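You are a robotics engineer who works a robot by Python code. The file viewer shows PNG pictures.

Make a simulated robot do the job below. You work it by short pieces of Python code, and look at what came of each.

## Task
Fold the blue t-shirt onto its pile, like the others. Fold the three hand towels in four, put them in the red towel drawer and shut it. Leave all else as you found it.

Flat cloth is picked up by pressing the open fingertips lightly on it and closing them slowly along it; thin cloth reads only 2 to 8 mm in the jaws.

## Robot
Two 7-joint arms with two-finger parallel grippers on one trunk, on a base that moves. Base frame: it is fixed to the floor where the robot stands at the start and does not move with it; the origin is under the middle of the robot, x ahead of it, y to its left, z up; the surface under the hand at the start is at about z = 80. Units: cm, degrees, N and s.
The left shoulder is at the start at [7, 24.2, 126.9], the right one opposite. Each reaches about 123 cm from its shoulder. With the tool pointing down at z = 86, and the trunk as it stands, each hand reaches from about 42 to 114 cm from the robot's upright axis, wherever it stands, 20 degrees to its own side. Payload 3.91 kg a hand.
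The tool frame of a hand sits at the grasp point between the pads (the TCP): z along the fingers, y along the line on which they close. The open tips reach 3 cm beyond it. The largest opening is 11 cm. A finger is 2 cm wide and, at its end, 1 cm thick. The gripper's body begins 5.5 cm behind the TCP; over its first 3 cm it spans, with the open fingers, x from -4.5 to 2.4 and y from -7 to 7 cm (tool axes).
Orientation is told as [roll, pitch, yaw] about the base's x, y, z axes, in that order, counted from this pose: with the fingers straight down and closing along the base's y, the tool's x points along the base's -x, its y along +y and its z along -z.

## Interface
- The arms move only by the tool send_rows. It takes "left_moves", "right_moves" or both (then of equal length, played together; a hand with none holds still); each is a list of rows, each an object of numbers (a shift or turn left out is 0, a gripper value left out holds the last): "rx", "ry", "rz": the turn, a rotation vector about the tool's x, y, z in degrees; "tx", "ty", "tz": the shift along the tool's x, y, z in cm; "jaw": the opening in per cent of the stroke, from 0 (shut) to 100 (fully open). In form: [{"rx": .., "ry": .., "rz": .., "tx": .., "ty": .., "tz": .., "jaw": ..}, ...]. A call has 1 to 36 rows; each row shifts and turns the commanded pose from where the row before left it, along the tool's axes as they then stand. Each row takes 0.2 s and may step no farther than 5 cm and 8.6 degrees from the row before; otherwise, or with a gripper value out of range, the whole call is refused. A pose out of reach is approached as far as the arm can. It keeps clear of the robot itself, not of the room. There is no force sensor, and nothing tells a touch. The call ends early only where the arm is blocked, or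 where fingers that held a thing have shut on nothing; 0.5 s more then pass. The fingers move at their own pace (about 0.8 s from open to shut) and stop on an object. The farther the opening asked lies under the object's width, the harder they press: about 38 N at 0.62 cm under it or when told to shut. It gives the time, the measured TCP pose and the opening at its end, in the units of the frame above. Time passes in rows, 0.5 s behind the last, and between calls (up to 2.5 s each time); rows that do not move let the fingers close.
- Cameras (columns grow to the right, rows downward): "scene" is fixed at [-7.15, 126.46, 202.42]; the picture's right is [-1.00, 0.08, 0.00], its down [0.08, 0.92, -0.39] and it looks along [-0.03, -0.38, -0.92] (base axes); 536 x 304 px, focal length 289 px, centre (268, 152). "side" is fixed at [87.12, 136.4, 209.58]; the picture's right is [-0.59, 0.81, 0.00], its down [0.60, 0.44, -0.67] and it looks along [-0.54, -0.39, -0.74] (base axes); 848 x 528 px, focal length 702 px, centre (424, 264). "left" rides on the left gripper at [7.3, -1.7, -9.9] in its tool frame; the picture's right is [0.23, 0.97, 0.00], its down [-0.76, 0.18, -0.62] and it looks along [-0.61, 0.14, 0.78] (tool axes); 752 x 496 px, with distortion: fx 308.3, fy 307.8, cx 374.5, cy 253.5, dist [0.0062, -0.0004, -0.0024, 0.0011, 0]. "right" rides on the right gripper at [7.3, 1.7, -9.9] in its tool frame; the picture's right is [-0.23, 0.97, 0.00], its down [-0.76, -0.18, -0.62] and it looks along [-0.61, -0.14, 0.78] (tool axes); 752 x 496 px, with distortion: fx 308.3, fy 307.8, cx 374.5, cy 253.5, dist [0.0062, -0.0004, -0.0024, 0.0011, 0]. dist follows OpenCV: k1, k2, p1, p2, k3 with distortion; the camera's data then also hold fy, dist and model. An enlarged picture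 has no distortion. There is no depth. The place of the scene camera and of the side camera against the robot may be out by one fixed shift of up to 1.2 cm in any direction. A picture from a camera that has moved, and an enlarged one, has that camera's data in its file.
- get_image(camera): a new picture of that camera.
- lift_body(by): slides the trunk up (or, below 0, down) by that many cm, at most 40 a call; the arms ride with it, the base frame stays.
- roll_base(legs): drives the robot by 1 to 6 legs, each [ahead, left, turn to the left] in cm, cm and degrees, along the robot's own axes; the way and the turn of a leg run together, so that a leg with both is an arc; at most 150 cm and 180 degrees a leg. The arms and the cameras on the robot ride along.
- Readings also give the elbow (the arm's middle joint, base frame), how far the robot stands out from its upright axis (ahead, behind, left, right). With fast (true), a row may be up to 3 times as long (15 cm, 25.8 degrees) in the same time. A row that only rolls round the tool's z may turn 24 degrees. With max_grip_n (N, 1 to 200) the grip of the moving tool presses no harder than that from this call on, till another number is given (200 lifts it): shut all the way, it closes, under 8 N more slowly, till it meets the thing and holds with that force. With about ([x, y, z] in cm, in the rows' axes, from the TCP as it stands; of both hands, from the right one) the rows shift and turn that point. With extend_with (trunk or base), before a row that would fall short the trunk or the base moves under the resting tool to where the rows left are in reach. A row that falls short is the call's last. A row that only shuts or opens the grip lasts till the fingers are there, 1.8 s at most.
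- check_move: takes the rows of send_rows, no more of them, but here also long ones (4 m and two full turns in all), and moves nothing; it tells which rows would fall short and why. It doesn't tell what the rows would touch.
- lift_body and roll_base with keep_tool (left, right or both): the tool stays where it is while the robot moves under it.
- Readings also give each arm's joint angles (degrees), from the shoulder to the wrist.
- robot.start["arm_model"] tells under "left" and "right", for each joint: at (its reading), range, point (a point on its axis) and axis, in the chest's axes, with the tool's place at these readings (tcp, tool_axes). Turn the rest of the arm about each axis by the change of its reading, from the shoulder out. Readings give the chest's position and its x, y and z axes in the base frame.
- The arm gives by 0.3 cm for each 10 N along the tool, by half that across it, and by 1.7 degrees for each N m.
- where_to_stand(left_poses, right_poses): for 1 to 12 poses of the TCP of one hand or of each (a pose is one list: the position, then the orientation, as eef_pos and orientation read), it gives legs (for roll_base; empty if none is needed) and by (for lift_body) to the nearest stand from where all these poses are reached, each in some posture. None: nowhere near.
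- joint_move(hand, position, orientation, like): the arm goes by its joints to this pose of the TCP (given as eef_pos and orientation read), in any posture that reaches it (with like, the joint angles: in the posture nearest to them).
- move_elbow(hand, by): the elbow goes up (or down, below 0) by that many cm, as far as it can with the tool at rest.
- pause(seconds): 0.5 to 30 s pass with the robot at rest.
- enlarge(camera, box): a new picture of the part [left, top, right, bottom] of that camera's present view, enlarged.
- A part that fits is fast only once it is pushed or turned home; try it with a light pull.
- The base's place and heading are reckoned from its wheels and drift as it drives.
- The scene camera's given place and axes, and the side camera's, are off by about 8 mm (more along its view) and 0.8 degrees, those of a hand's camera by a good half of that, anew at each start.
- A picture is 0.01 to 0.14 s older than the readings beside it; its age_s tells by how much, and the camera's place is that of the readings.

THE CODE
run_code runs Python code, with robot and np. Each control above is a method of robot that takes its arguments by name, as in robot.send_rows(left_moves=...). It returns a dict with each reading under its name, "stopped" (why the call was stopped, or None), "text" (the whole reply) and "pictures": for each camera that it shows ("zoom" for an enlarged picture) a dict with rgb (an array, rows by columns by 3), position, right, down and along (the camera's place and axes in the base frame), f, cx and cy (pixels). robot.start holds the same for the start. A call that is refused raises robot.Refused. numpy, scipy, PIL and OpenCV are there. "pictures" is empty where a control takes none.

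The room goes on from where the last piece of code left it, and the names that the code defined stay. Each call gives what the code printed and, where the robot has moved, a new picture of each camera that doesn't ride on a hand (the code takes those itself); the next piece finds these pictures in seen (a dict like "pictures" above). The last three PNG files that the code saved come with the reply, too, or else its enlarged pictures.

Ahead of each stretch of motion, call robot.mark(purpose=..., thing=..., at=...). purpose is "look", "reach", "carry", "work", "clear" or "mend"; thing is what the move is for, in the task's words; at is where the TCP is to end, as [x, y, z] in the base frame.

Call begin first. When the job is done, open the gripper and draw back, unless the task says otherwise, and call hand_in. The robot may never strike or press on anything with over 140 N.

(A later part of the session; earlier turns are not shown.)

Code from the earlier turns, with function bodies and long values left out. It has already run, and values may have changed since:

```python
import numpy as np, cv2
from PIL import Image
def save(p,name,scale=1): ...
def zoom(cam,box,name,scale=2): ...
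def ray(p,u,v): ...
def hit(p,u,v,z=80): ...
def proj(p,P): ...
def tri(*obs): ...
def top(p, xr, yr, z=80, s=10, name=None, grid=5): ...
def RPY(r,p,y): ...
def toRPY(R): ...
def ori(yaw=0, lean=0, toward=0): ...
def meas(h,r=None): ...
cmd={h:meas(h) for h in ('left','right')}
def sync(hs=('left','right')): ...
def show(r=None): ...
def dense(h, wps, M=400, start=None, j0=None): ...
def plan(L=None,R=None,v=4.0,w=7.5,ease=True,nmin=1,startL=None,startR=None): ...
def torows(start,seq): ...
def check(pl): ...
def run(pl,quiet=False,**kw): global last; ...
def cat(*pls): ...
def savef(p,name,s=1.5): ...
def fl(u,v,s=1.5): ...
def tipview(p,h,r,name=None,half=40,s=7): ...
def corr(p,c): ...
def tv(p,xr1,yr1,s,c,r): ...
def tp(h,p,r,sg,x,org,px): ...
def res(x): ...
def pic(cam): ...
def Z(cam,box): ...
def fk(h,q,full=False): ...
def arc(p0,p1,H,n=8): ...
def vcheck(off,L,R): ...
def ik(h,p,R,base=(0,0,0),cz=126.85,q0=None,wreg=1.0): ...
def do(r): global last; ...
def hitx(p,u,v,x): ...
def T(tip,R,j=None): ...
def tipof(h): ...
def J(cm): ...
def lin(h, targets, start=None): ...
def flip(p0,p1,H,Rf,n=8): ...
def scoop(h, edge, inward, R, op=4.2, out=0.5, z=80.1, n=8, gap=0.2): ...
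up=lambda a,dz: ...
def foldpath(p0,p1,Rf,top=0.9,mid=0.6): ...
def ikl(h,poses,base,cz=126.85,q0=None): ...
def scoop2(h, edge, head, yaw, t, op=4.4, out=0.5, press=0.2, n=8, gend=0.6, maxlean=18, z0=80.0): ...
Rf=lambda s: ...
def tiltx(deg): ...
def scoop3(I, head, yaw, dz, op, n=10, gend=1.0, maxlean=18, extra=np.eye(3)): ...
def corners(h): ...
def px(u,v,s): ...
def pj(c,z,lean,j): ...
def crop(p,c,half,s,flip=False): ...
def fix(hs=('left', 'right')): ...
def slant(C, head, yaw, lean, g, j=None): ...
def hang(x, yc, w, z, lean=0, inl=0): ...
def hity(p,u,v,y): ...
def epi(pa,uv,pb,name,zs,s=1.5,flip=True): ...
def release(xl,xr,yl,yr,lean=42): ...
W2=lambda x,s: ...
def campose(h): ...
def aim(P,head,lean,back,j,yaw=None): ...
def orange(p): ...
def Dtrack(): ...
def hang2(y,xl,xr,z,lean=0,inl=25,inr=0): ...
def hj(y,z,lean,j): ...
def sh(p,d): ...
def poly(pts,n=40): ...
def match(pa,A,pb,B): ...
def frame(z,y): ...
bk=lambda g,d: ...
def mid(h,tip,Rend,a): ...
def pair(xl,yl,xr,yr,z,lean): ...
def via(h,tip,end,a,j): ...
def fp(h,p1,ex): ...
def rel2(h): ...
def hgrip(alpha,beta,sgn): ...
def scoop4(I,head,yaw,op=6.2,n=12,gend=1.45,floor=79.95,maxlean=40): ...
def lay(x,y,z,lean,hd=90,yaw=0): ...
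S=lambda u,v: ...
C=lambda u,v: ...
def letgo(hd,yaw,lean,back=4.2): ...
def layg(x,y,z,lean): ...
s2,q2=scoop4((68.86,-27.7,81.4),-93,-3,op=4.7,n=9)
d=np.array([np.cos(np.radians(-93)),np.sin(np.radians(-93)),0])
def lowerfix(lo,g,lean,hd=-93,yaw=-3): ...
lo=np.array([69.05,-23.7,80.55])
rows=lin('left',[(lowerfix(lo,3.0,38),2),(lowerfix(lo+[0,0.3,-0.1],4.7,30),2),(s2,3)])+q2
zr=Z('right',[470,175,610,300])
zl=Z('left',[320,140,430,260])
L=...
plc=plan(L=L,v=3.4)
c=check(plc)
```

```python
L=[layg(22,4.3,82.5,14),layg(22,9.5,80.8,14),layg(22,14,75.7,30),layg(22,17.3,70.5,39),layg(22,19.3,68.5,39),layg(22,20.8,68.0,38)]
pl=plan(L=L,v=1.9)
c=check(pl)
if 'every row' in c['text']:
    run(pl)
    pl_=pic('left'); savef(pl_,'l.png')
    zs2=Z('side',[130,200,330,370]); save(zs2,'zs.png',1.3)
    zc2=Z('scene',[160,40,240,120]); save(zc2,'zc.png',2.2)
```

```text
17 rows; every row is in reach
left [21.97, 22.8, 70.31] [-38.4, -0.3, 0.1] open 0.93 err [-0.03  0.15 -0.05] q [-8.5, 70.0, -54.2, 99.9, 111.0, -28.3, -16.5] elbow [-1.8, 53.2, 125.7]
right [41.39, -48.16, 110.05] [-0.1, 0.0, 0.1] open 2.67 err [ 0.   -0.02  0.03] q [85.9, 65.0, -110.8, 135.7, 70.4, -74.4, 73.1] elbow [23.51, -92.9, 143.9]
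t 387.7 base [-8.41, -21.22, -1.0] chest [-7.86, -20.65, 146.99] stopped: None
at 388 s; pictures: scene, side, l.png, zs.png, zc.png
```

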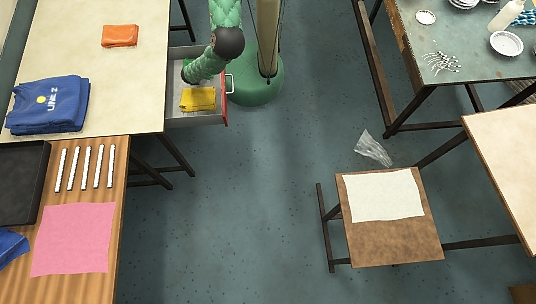

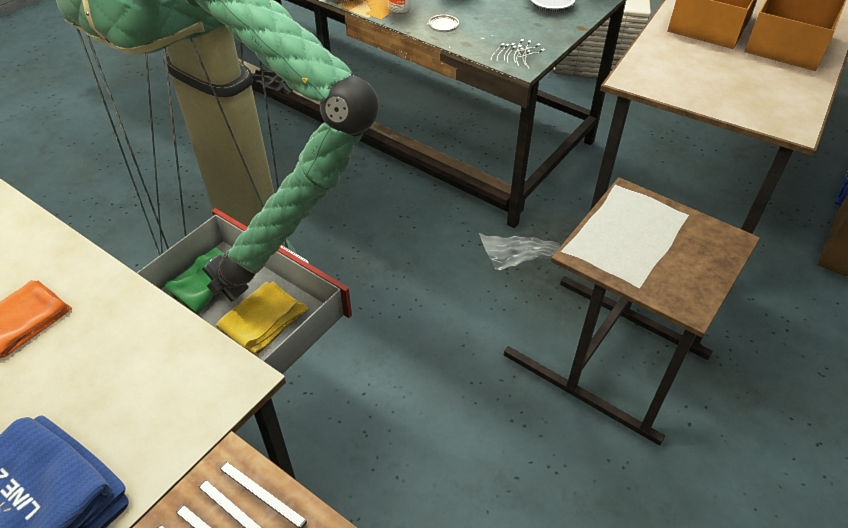

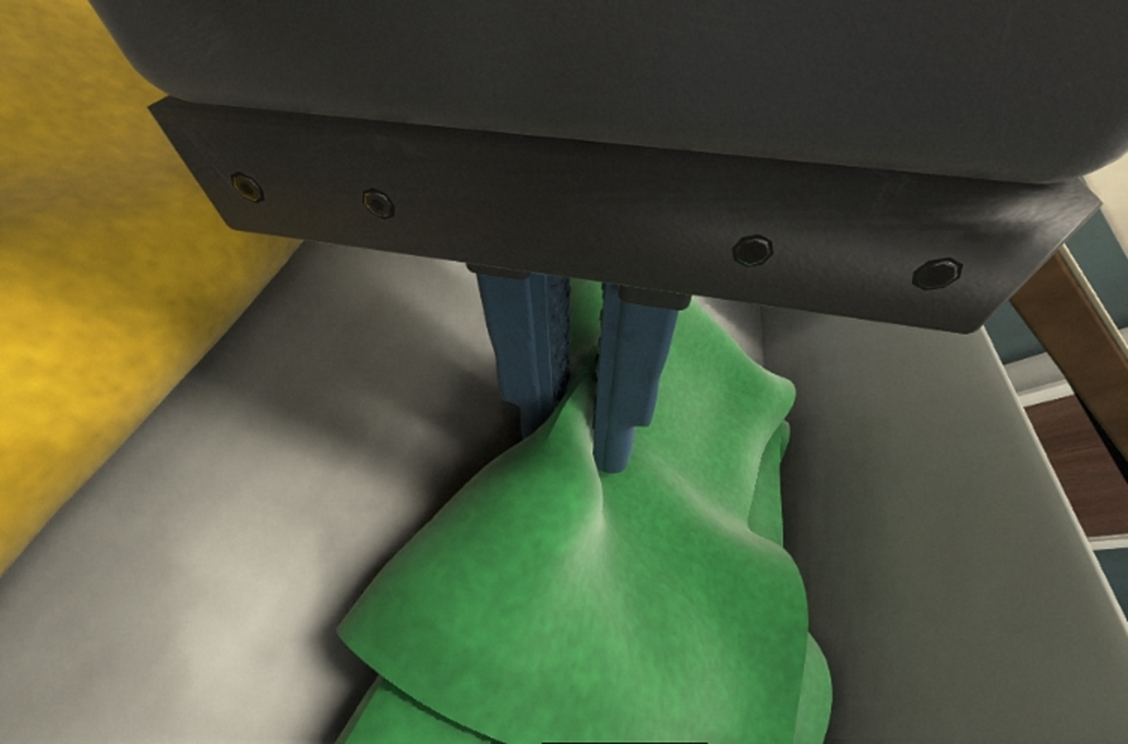

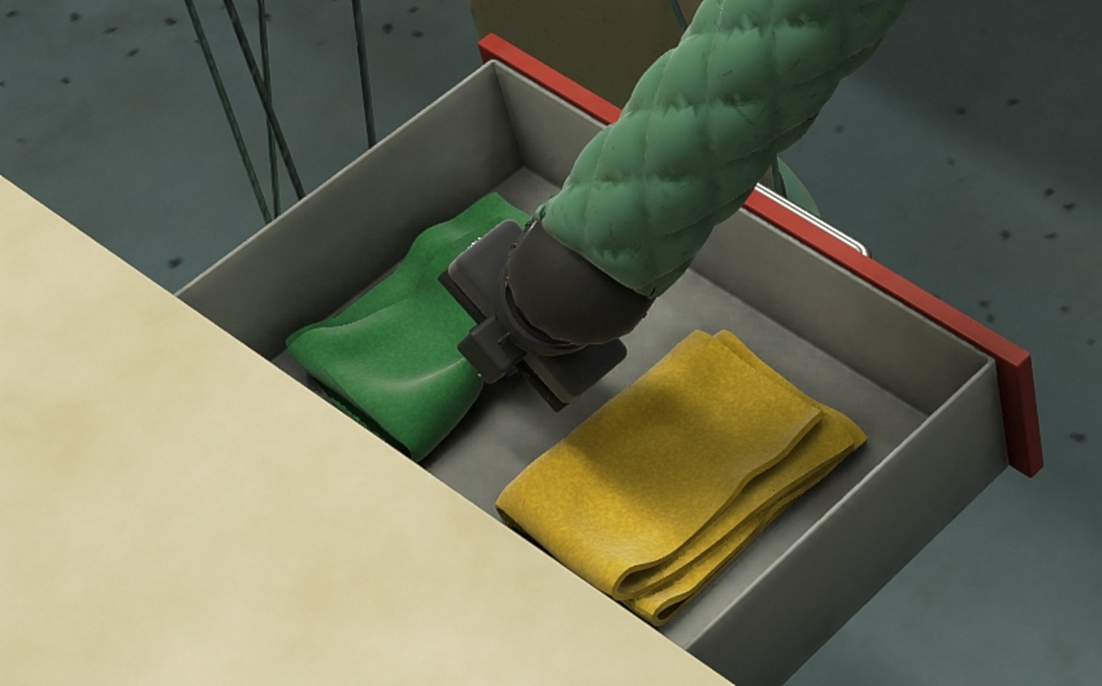

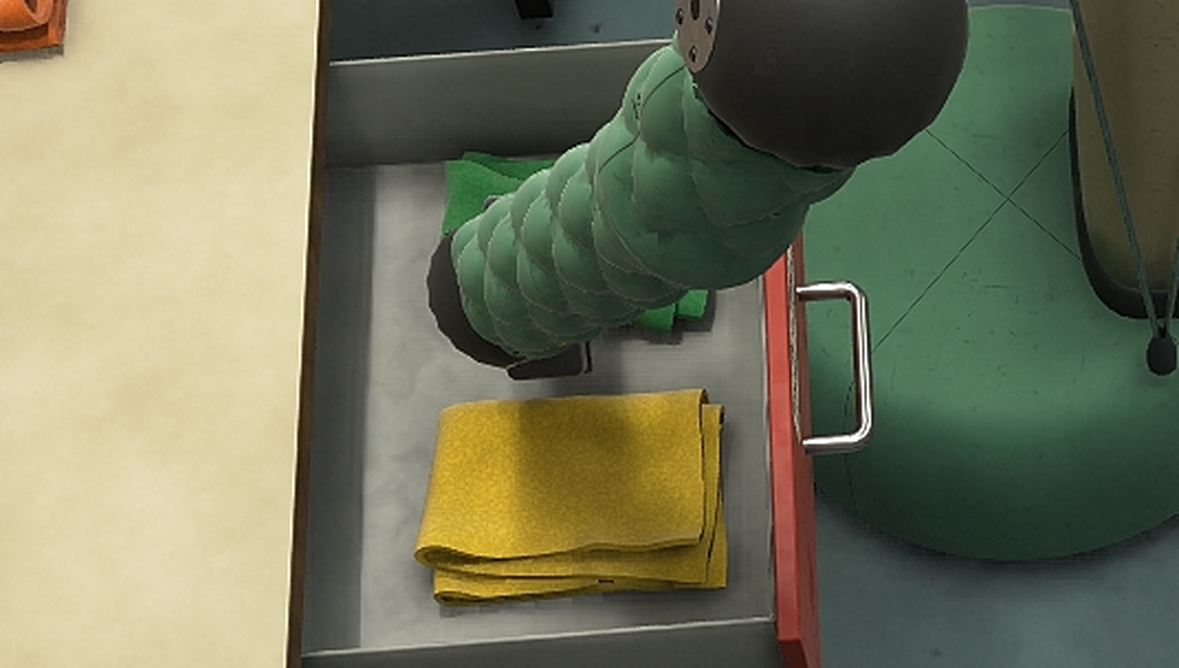

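```python
rows=letgo(-90,0,38,back=6.3)
robot.mark(purpose='clear',thing='green hand towel',at=[float(v) for v in rows[-1][0]])
run({'left':rows})
pl_=pic('left'); savef(pl_,'l0.png')
sO,qO=scoop4((66.0,2.0,81.35),180,90)
L=[via('left',(22,27,80),sO,0.15,J(3.5)),via('left',(32,21,90),sO,0.42,J(4.5)),via('left',(58,6,93),sO,0.88,J(6.2)),up(sO,8)]
pl=plan(L=L,v=4.5)
c=check(pl)
if 'every row' in c['text']:
    robot.mark(purpose='reach',thing='orange hand towel',at=[float(v) for v in sO[0]])
    run(pl)
    pl_=pic('left'); top(pl_,(45,80),(-14,20),81.2,18,'tl.png')
    zs2=Z('side',[130,200,330,370]); save(zs2,'zs.png',1.3)
    zc2=Z('scene',[160,45,240,120]); save(zc2,'zc.png',2.2)
```

```text
left [21.9, 28.55, 71.25] [-38.1, 0.1, 0.1] open 3.03 err [-0.1   0.12 -0.01] q [-12.1, 72.7, -49.9, 97.2, 119.2, -31.6, -25.0] elbow [-2.4, 54.2, 128.2]
right [41.4, -48.17, 110.05] [-0.1, 0.0, 0.1] open 2.67 err [ 0.01 -0.03  0.03] q [85.9, 65.1, -110.8, 135.7, 70.4, -74.4, 73.0] elbow [23.4, -92.9, 143.9]
t 389.4 base [-8.41, -21.22, -1.0] chest [-7.86, -20.61, 146.98] stopped: None
18 rows; every row is in reach
left [69.63, 2.15, 91.62] [11.4, 0.1, 89.9] open 6.24 err [-0.01  0.15 -0.05] q [39.8, 32.9, -50.6, 84.3, 56.2, -99.7, 127.4] elbow [30.8, 30.1, 112.5]
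right [41.4, -48.38, 110.0] [0.0, 0.0, 0.1] open 2.67 err [ 0.01 -0.24 -0.02] q [86.0, 65.3, -110.8, 136.3, 70.1, -74.6, 73.5] elbow [23.3, -93.0, 143.9]
t 394.2 base [-8.41, -21.22, -1.0] chest [-7.34, -20.97, 146.95] stopped: None
at 394 s; pictures: scene, side, tl.png, zs.png, zc.png
```

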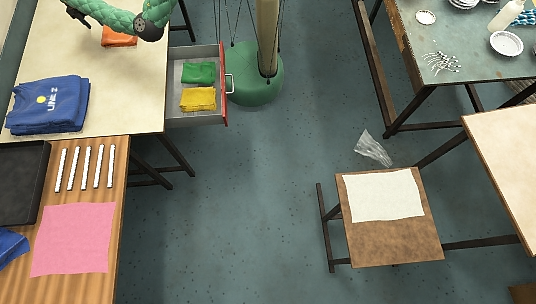

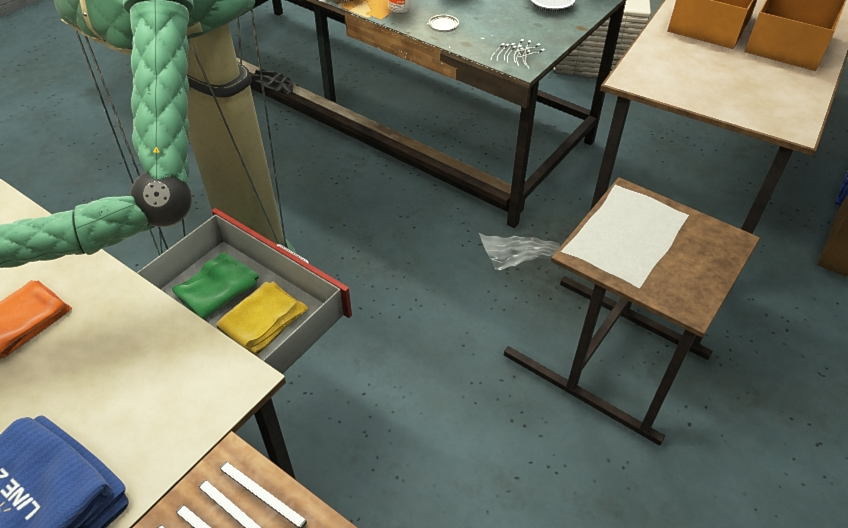

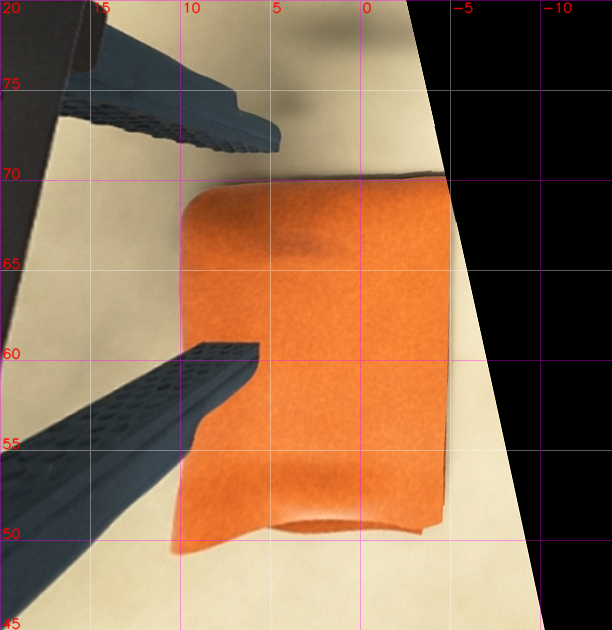

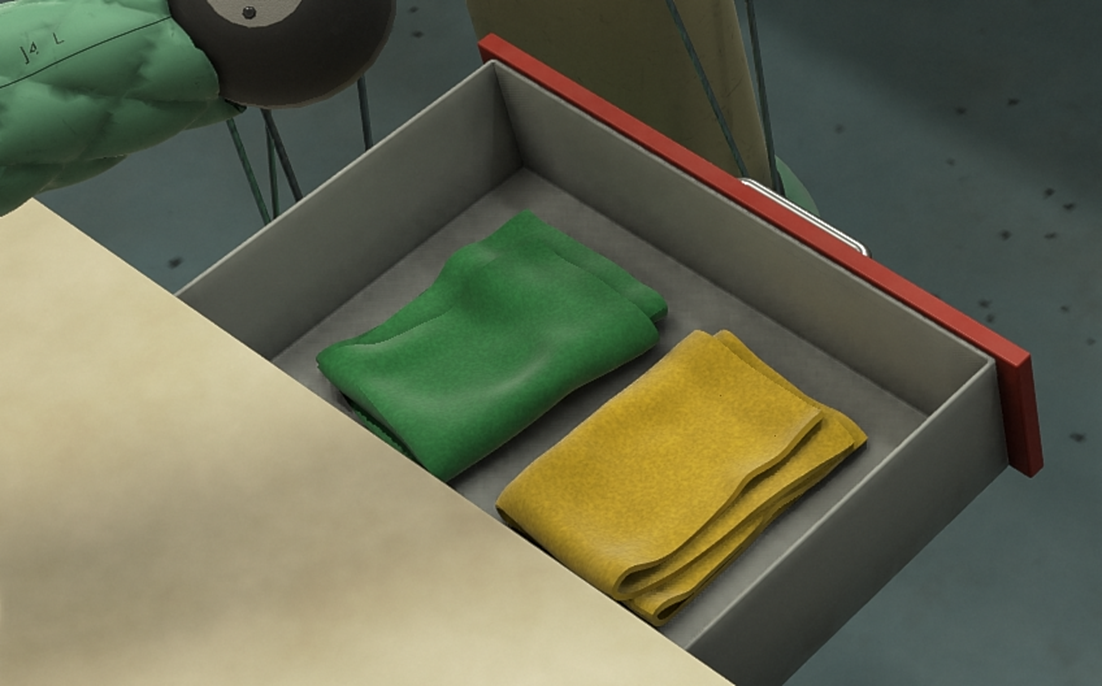

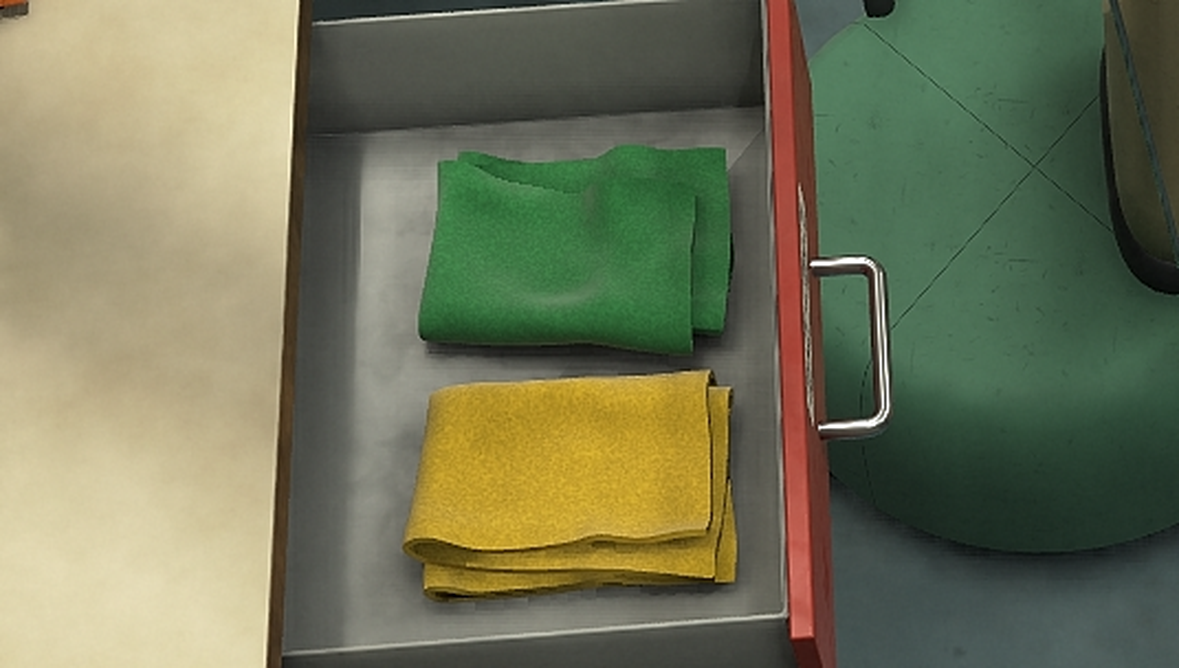

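```python
zg=Z('scene',[178,57,222,90]); save(zg,'zc.png',2.2)
zsg=Z('side',[165,245,265,325]); save(zsg,'zs.png',1.4)
S=lambda u,v:(zs2,*px(u,v,1.3)); C=lambda u,v:(zc2,*px(u,v,2.2))
off=np.array([-0.64,0.07,0.7])
for n,a,b in [('y spine near outer',(700,332),(709,371)),('y spine near inner',(728,331),(732,388)),('y top corner',(821,412),(709,533)),('y third corner',(866,440),(736,580)),('y far spine',(498,503),(432,391)),('y far top loop',(617,590),(405,546)),('y far bottom loop',(660,620),(424,592)),
              ('g 2nd corner',(527,210),(725,149)),('g spine near outer',(658,335),(692,348)),('g spine near inner',(667,310),(725,328)),('g far top',(317,358),(439,162)),('g bump',(452,258),(625,147))]:
    X,e=tri(S(*a),C(*b)); print(n,np.round(X+off,1),e)
Image.open('l0.png').save('l0b.png')
```

```text
y spine near outer [12.9 31.2 69.2] [0.17, 0.17]
y spine near inner [11.6 32.4 68.9] [0.18, 0.18]
y top corner [13.2 42.5 69.2] [0.09, 0.09]
y third corner [11.9 44.8 67. ] [0.06, 0.06]
y far spine [30.1 30.8 68.6] [0.15, 0.15]
y far top loop [31.  42.8 70.3] [0.09, 0.09]
y far bottom loop [30.3 45.1 68.5] [0.22, 0.22]
g 2nd corner [11.7 13.4 68.4] [0.05, 0.05]
g spine near outer [14.2 28.4 68. ] [0.07, 0.07]
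g spine near inner [12.1 27.  67.7] [0.15, 0.15]
g far top [29.7 14.1 70. ] [0.12, 0.12]
g bump [18.  13.2 68.9] [0.05, 0.05]
at 394 s; pictures: zc.png, zs.png, l0b.png
```

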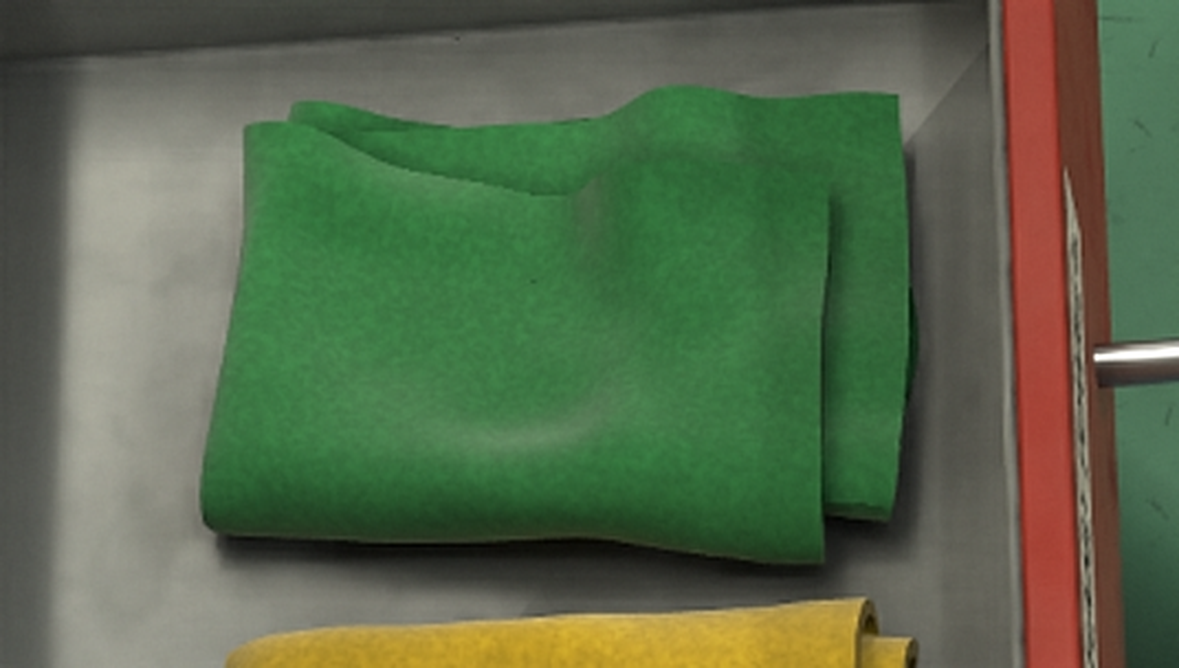

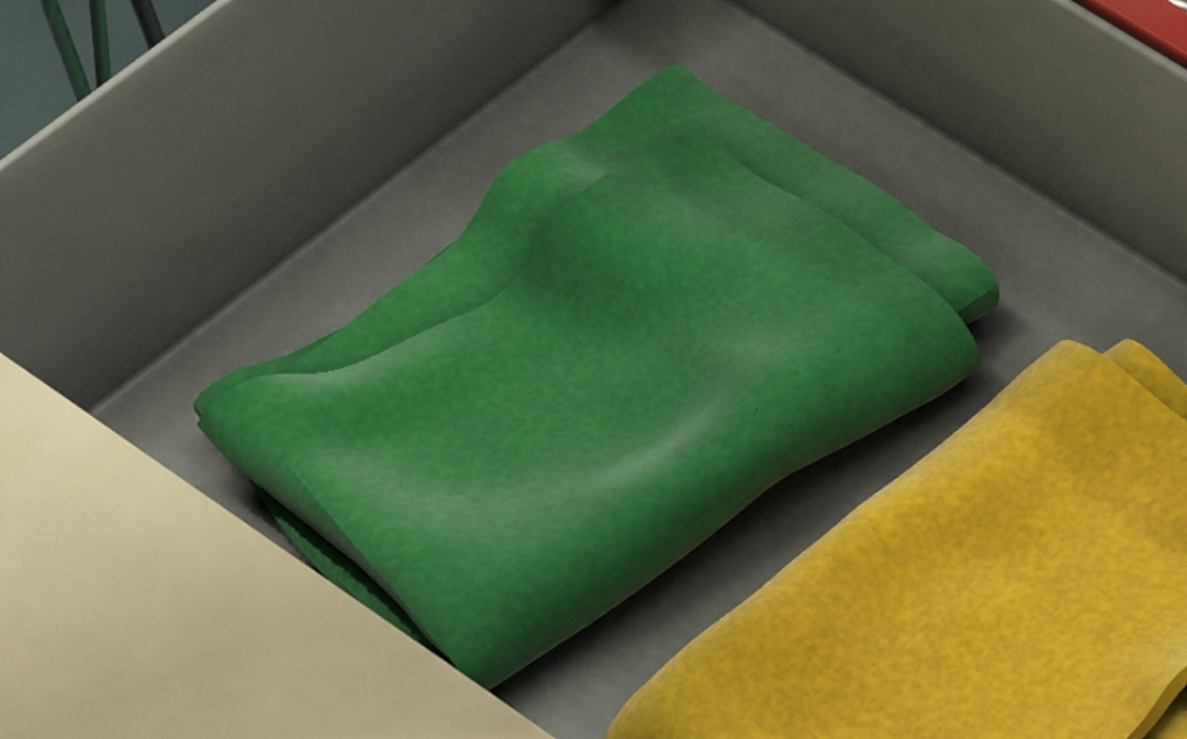

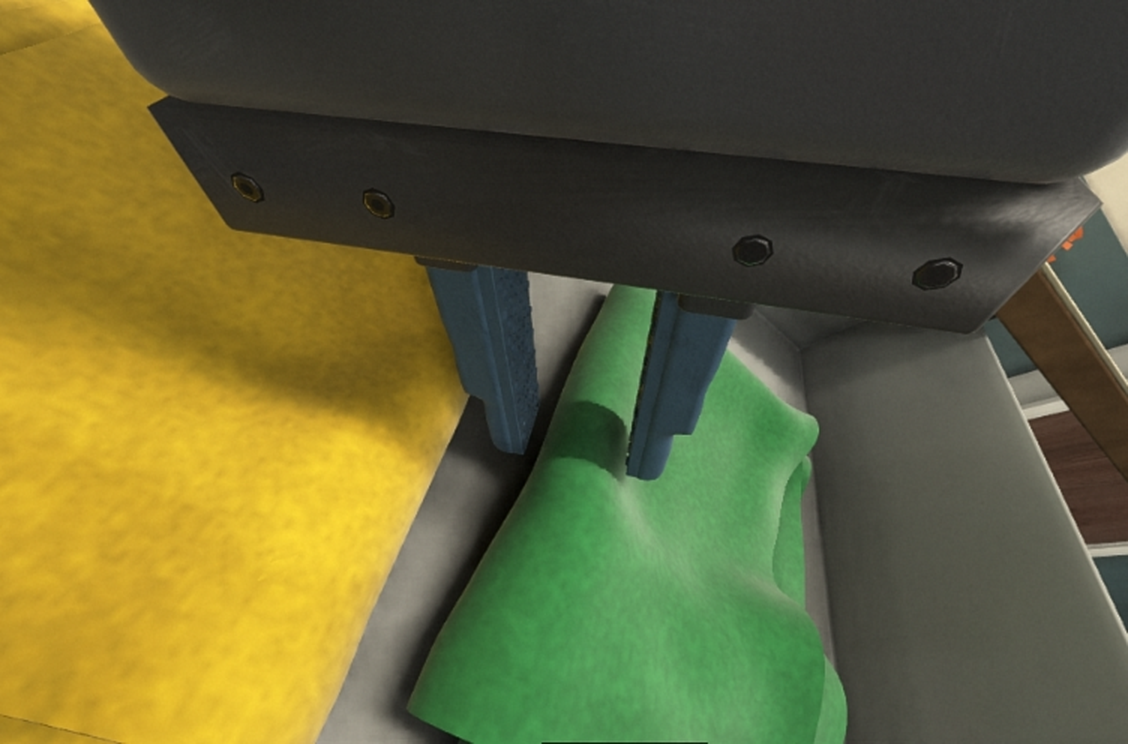

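```python
fix(['left'])
sO,qO=scoop4((65.6,2.2,81.4),182,92,op=6.7,n=13)
pl={'left':lin('left',[(up(sO,2.3),2),(sO,2)])+qO}
c=check(pl)
run(pl)
zl=Z('left',[100,0,620,330]); savef(zl,'zl.png',1.4)
zs=Z('side',[0,230,130,380]); save(zs,'zs.png',1.3)
print(tipof('left'))
```

```text
19 rows; every row is in reach
left [68.15, 2.3, 83.41] [40.1, -0.1, 92.2] open 1.17 err [0.07 0.01 0.18] q [44.8, 24.7, -58.4, 58.8, 71.0, -110.9, 121.4] elbow [35.8, 22.8, 112.7]
right [41.39, -48.37, 110.01] [0.0, 0.0, 0.1] open 2.67 err [ 0.   -0.23 -0.01] q [86.0, 65.2, -110.8, 136.3, 70.1, -74.6, 73.5] elbow [23.3, -93.0, 143.9]
t 399.0 base [-8.41, -21.22, -1.0] chest [-7.37, -21.02, 147.0] stopped: None
[66.22  2.23 81.12]
at 399 s; pictures: scene, side, zl.png, zs.png
```

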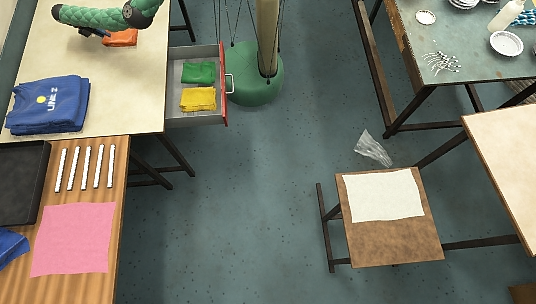

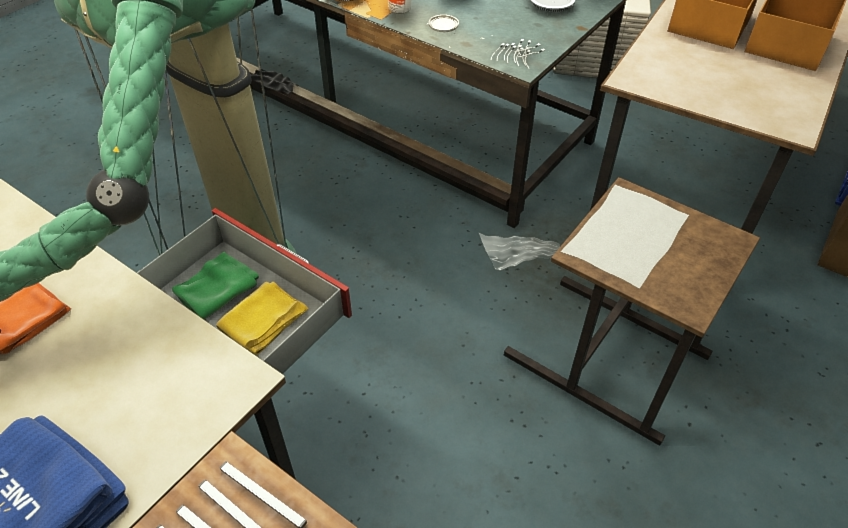

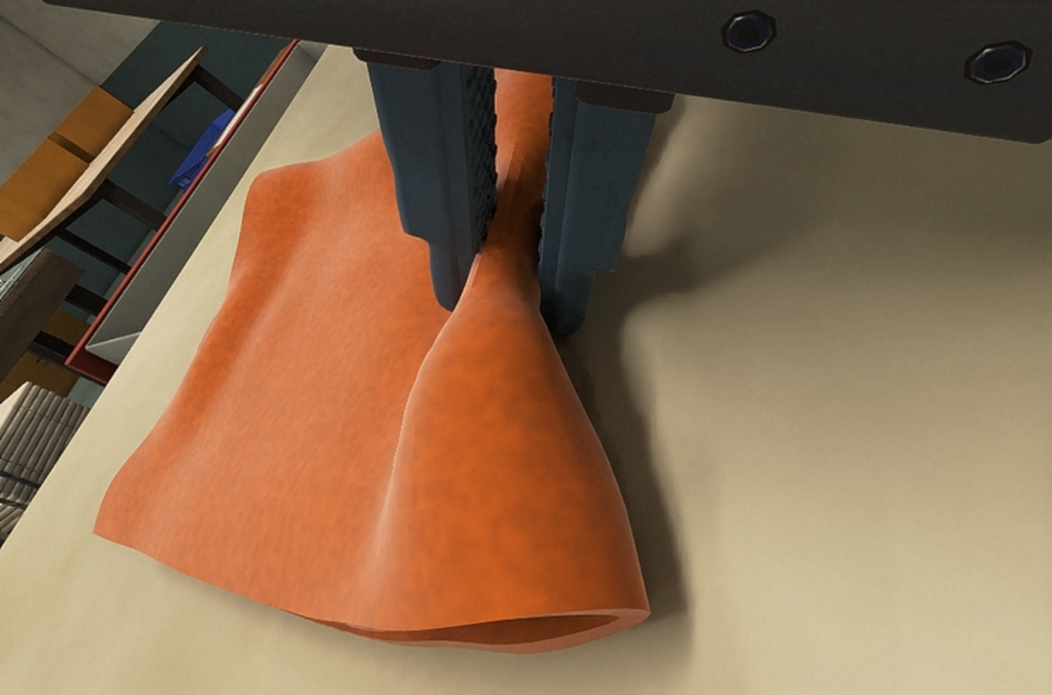

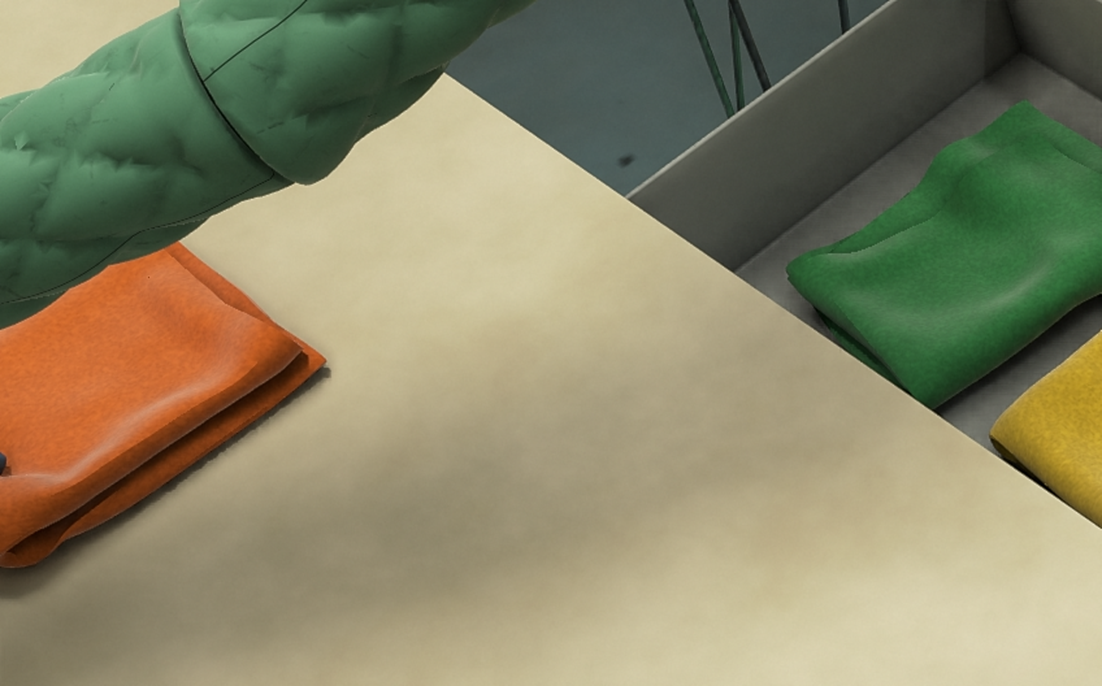

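```python
def lo_(x,y,z,lean,hd): return T((x,y,z),ori(hd-90,lean,hd),0)
L=[lo_(64,2.5,88,34,180),lo_(61,6,97,22,160),lo_(58,17,99.5,15,105),lo_(56,30,99.5,15,45),lo_(51,37.2,98,18,3),lo_(43,37.7,93.5,24,0),lo_(35,37.7,88.5,30,0)]
pl=plan(L=L,v=3.2,w=8.0)
c=check(pl)
if 'every row' in c['text']:
    robot.mark(purpose='carry',thing='orange hand towel',at=[float(v) for v in lo_(17.5,37.7,72.5,22,0)[0]])
    run(pl)
    pl_=pic('left'); savef(pl_,'l.png')
    zs2=Z('side',[110,240,300,420]); save(zs2,'zs.png',1.3)
    zc2=Z('scene',[125,55,215,130]); save(zc2,'zc.png',2.2)
```

```text
33 rows; every row is in reach
left [33.32, 37.67, 91.16] [29.9, -0.2, -90.0] open 1.08 err [-0.18 -0.03  0.06] q [39.9, 93.8, -97.8, 121.3, 4.1, -27.7, -3.6] elbow [-1.2, 57.6, 146.8]
right [41.4, -48.15, 110.05] [-0.1, 0.0, 0.1] open 2.67 err [ 0.01 -0.01  0.03] q [85.8, 65.1, -110.8, 135.7, 70.3, -74.4, 73.0] elbow [23.4, -92.9, 143.9]
t 406.8 base [-8.41, -21.22, -1.0] chest [-7.82, -20.57, 147.07] stopped: None
at 407 s; pictures: scene, side, l.png, zs.png, zc.png
```

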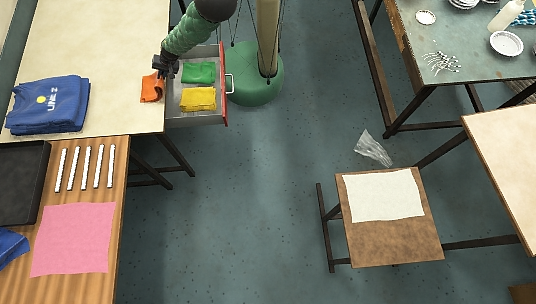

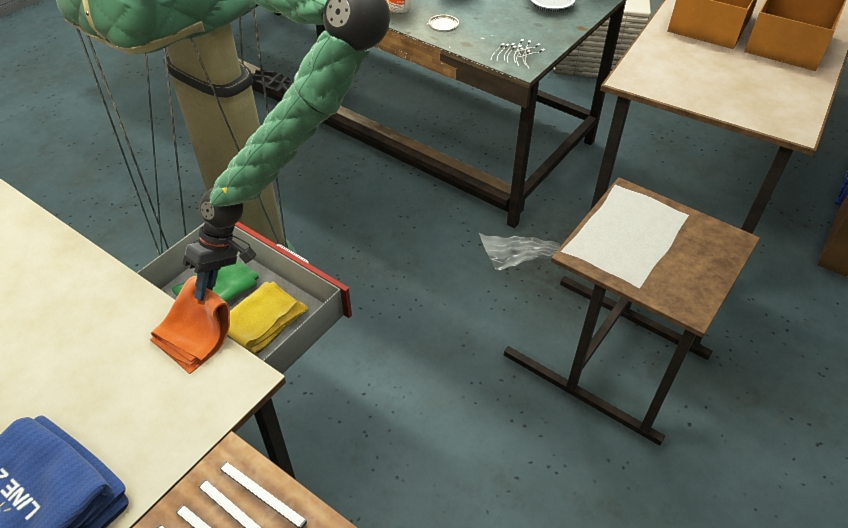

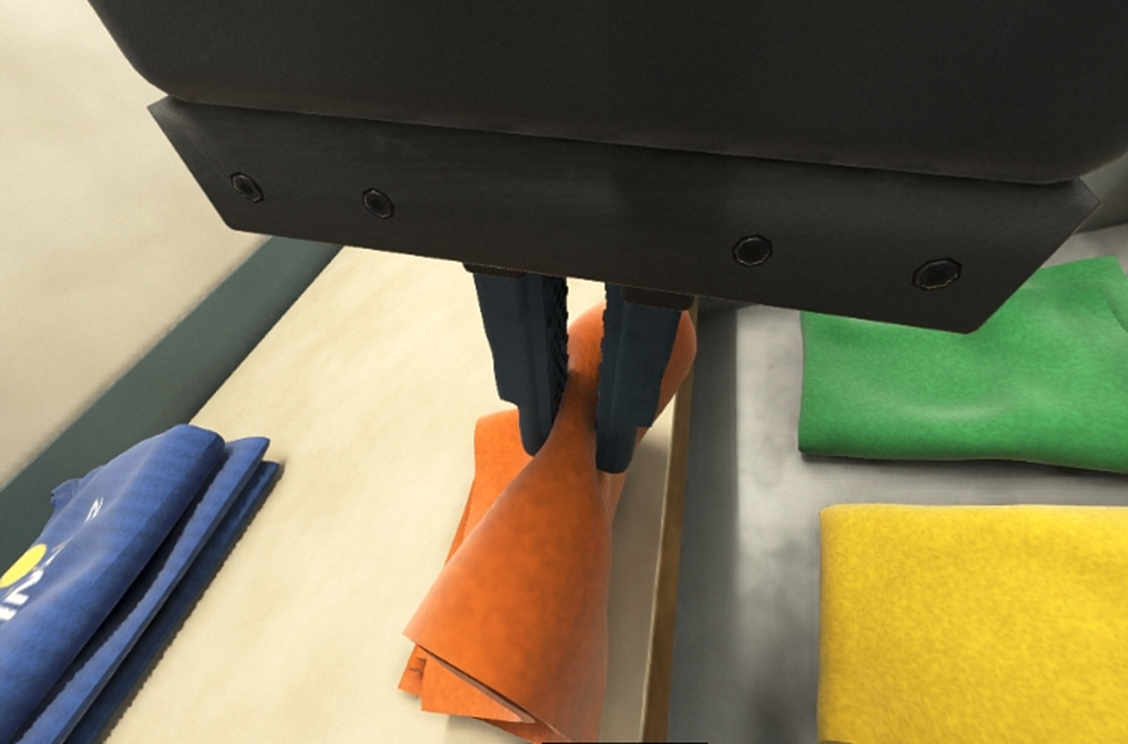

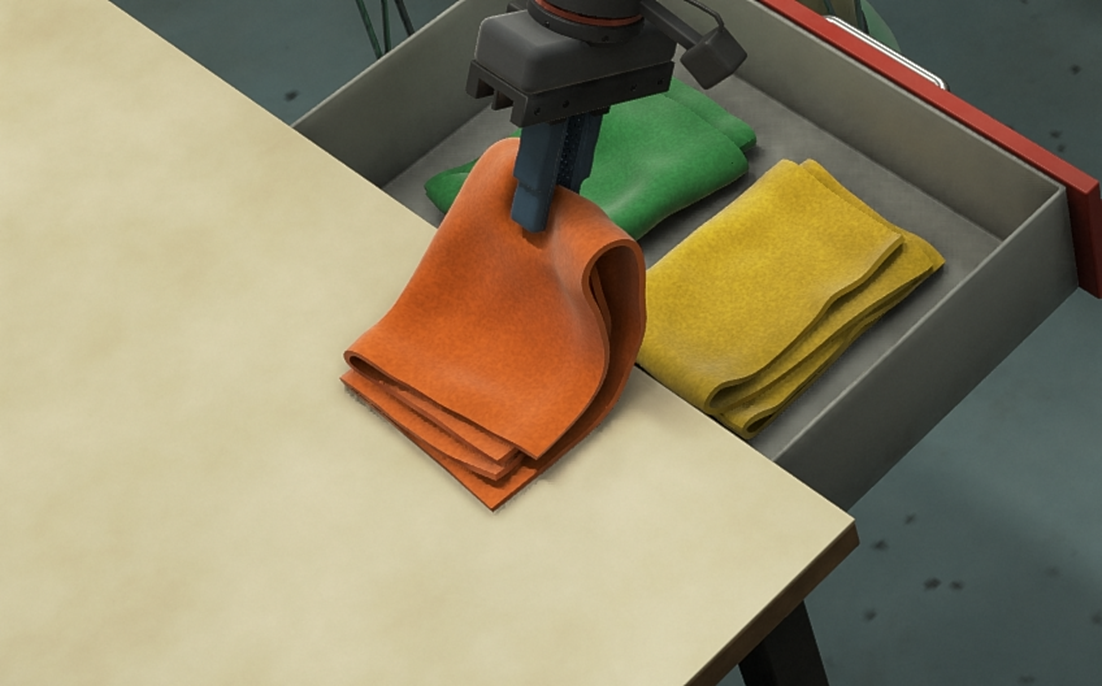

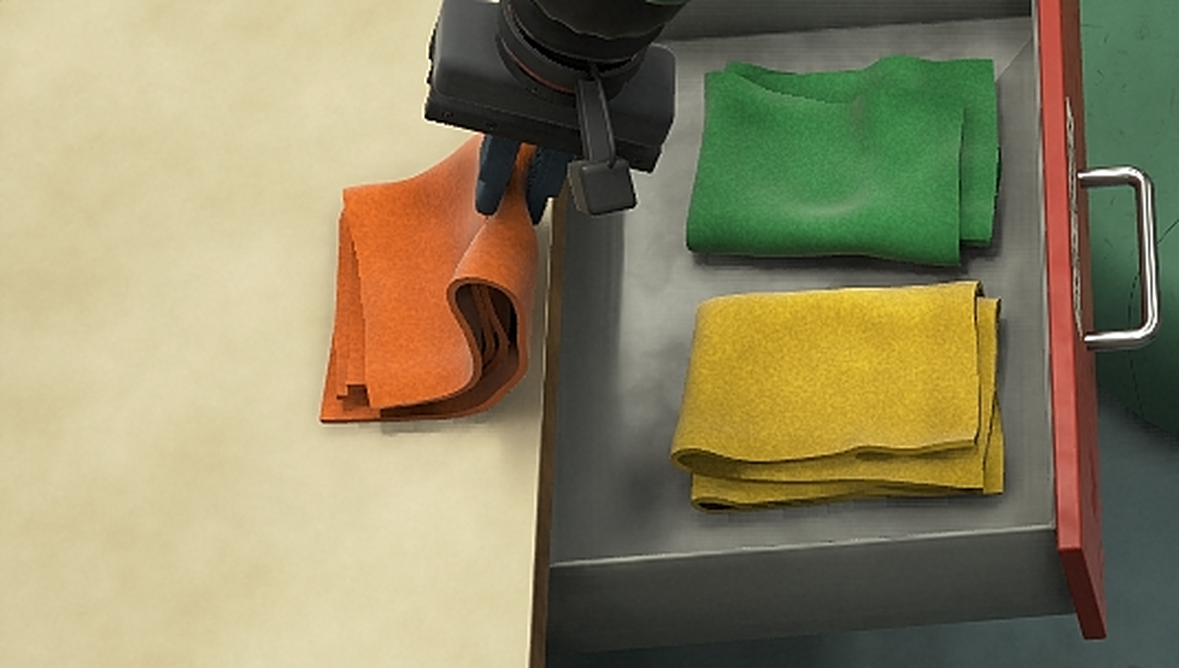

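```python
S=lambda u,v:(zs2,*px(u,v,1.3)); C=lambda u,v:(zc2,*px(u,v,2.2))
a=hit(*S(493,511),80.1-0.7)+off; b=hit(*S(342,380),80.4-0.7)+off; print(a,b)
yo=37.7+(37.6-(a[1]+b[1])/2); print(yo)
L=[lo_(28.5,yo,82,32,0),lo_(23.8,yo,75.5,29,0),lo_(20.6,yo,73.0,24,0),lo_(17.6,yo,72.4,22,0)]
pl=plan(L=L,v=2.0)
c=check(pl)
if 'every row' in c['text']:
    run(pl)
    pl_=pic('left'); savef(pl_,'l.png')
    zs2=Z('side',[150,220,350,390]); save(zs2,'zs.png',1.3)
    zc2=Z('scene',[160,55,240,125]); save(zc2,'zc.png',2.2)
```

```text
[47.46 44.99 80.1 ] [46.74 30.93 80.4 ]
37.34385480650609
14 rows; every row is in reach
left [16.3, 37.31, 75.22] [22.3, 0.1, -89.8] open 1.08 err [-0.18 -0.03  0.04] q [33.7, 83.9, -115.3, 111.8, -27.7, -31.5, 27.6] elbow [2.9, 56.8, 138.7]
right [41.38, -48.16, 110.06] [-0.1, 0.0, 0.1] open 2.67 err [-0.01 -0.02  0.04] q [85.9, 65.0, -110.8, 135.7, 70.3, -74.4, 73.0] elbow [23.5, -92.9, 143.9]
t 410.1 base [-8.41, -21.22, -1.0] chest [-7.89, -20.59, 147.05] stopped: None
at 410 s; pictures: scene, side, l.png, zs.png, zc.png
```

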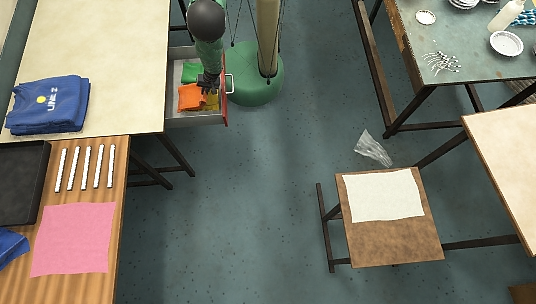

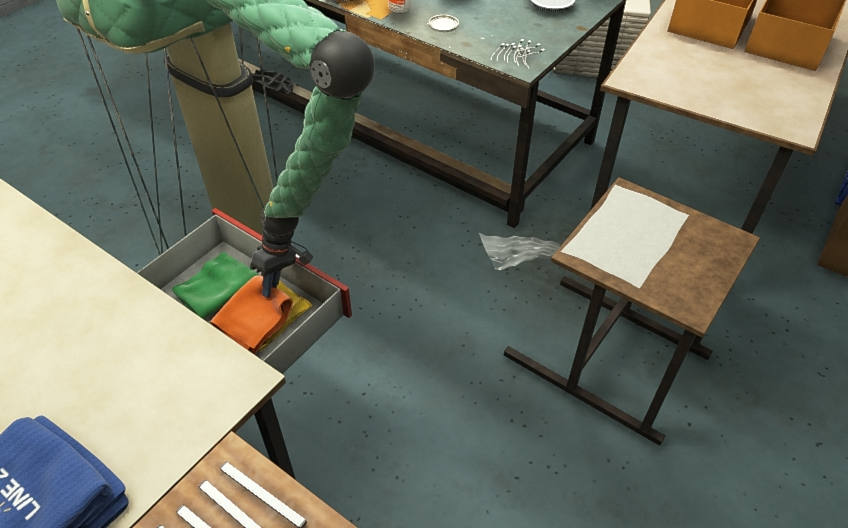

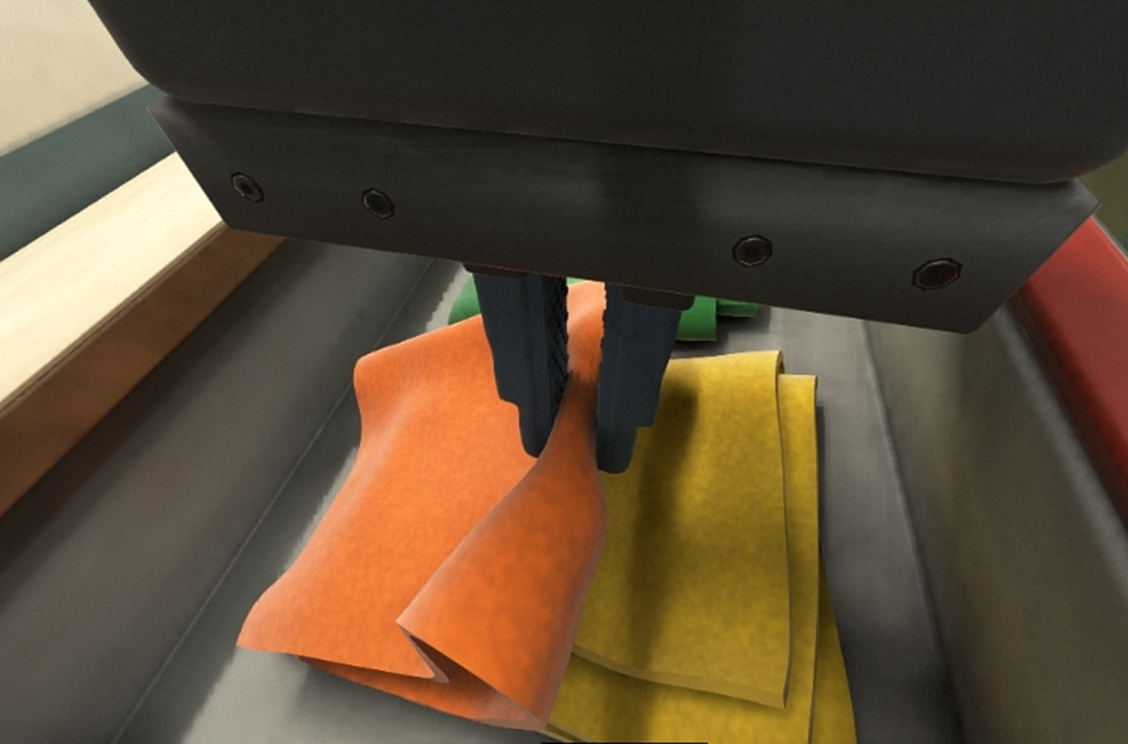

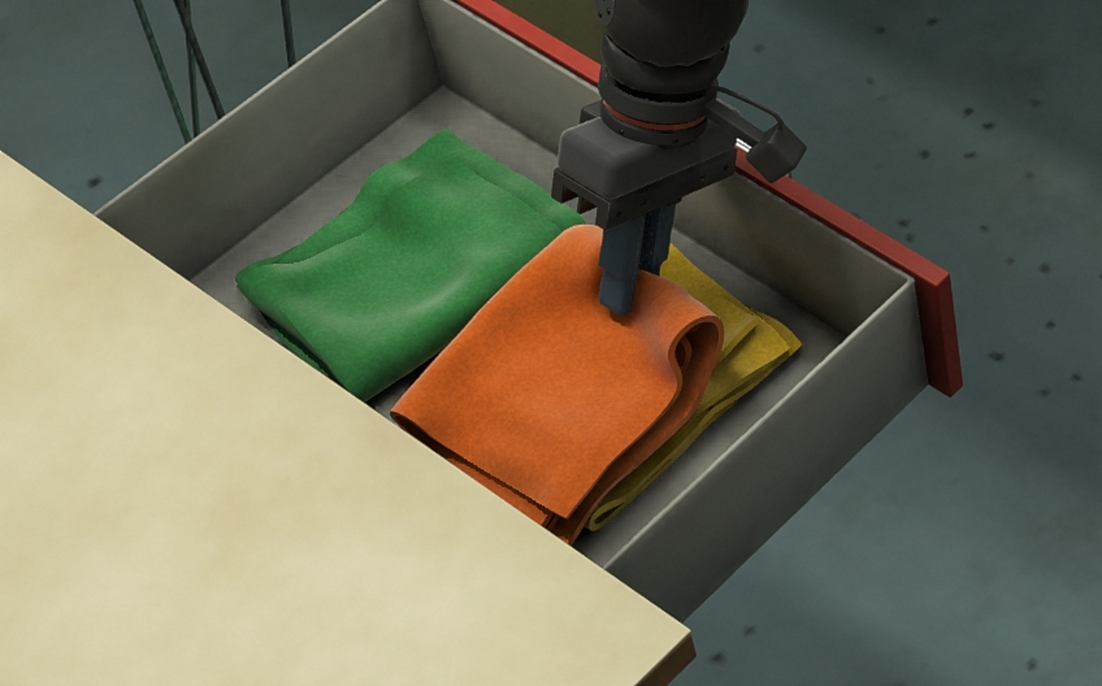

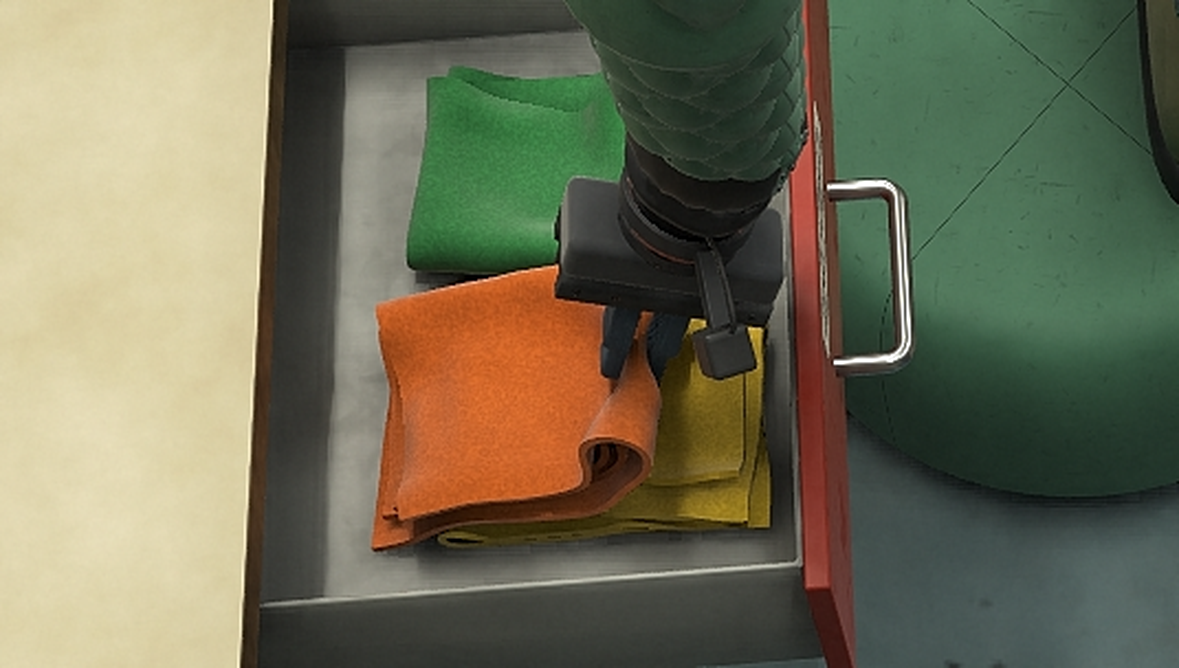

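```python
def lo2(x,z,lean,j): return T((x,yo,z),ori(-90,lean,0),J(j))
rows=lin('left',[(lo2(15.4,72.4,23,0),3),(lo2(15.2,72.6,23,2.5),3),(lo2(13.6,72.4,20,2.6),3)])
robot.mark(purpose='clear',thing='orange hand towel',at=[float(v) for v in rows[-1][0]])
run({'left':rows})
pl_=pic('left'); savef(pl_,'l.png')
zs2=Z('side',[150,220,350,390]); save(zs2,'zs.png',1.3)
zc2=Z('scene',[160,55,240,125]); save(zc2,'zc.png',2.2)
```

```text
left [12.41, 37.31, 75.26] [20.2, -0.1, -90.0] open 2.55 err [-0.16 -0.03  0.04] q [31.1, 84.8, -115.8, 112.7, -29.7, -31.7, 28.9] elbow [2.1, 56.9, 139.2]
right [41.4, -48.15, 110.05] [-0.1, 0.0, 0.1] open 2.67 err [ 0.01 -0.01  0.03] q [85.9, 65.0, -110.8, 135.7, 70.4, -74.4, 73.0] elbow [23.5, -92.9, 143.9]
t 413.1 base [-8.41, -21.22, -1.0] chest [-7.88, -20.58, 147.05] stopped: None
at 413 s; pictures: scene, side, l.png, zs.png, zc.png
```

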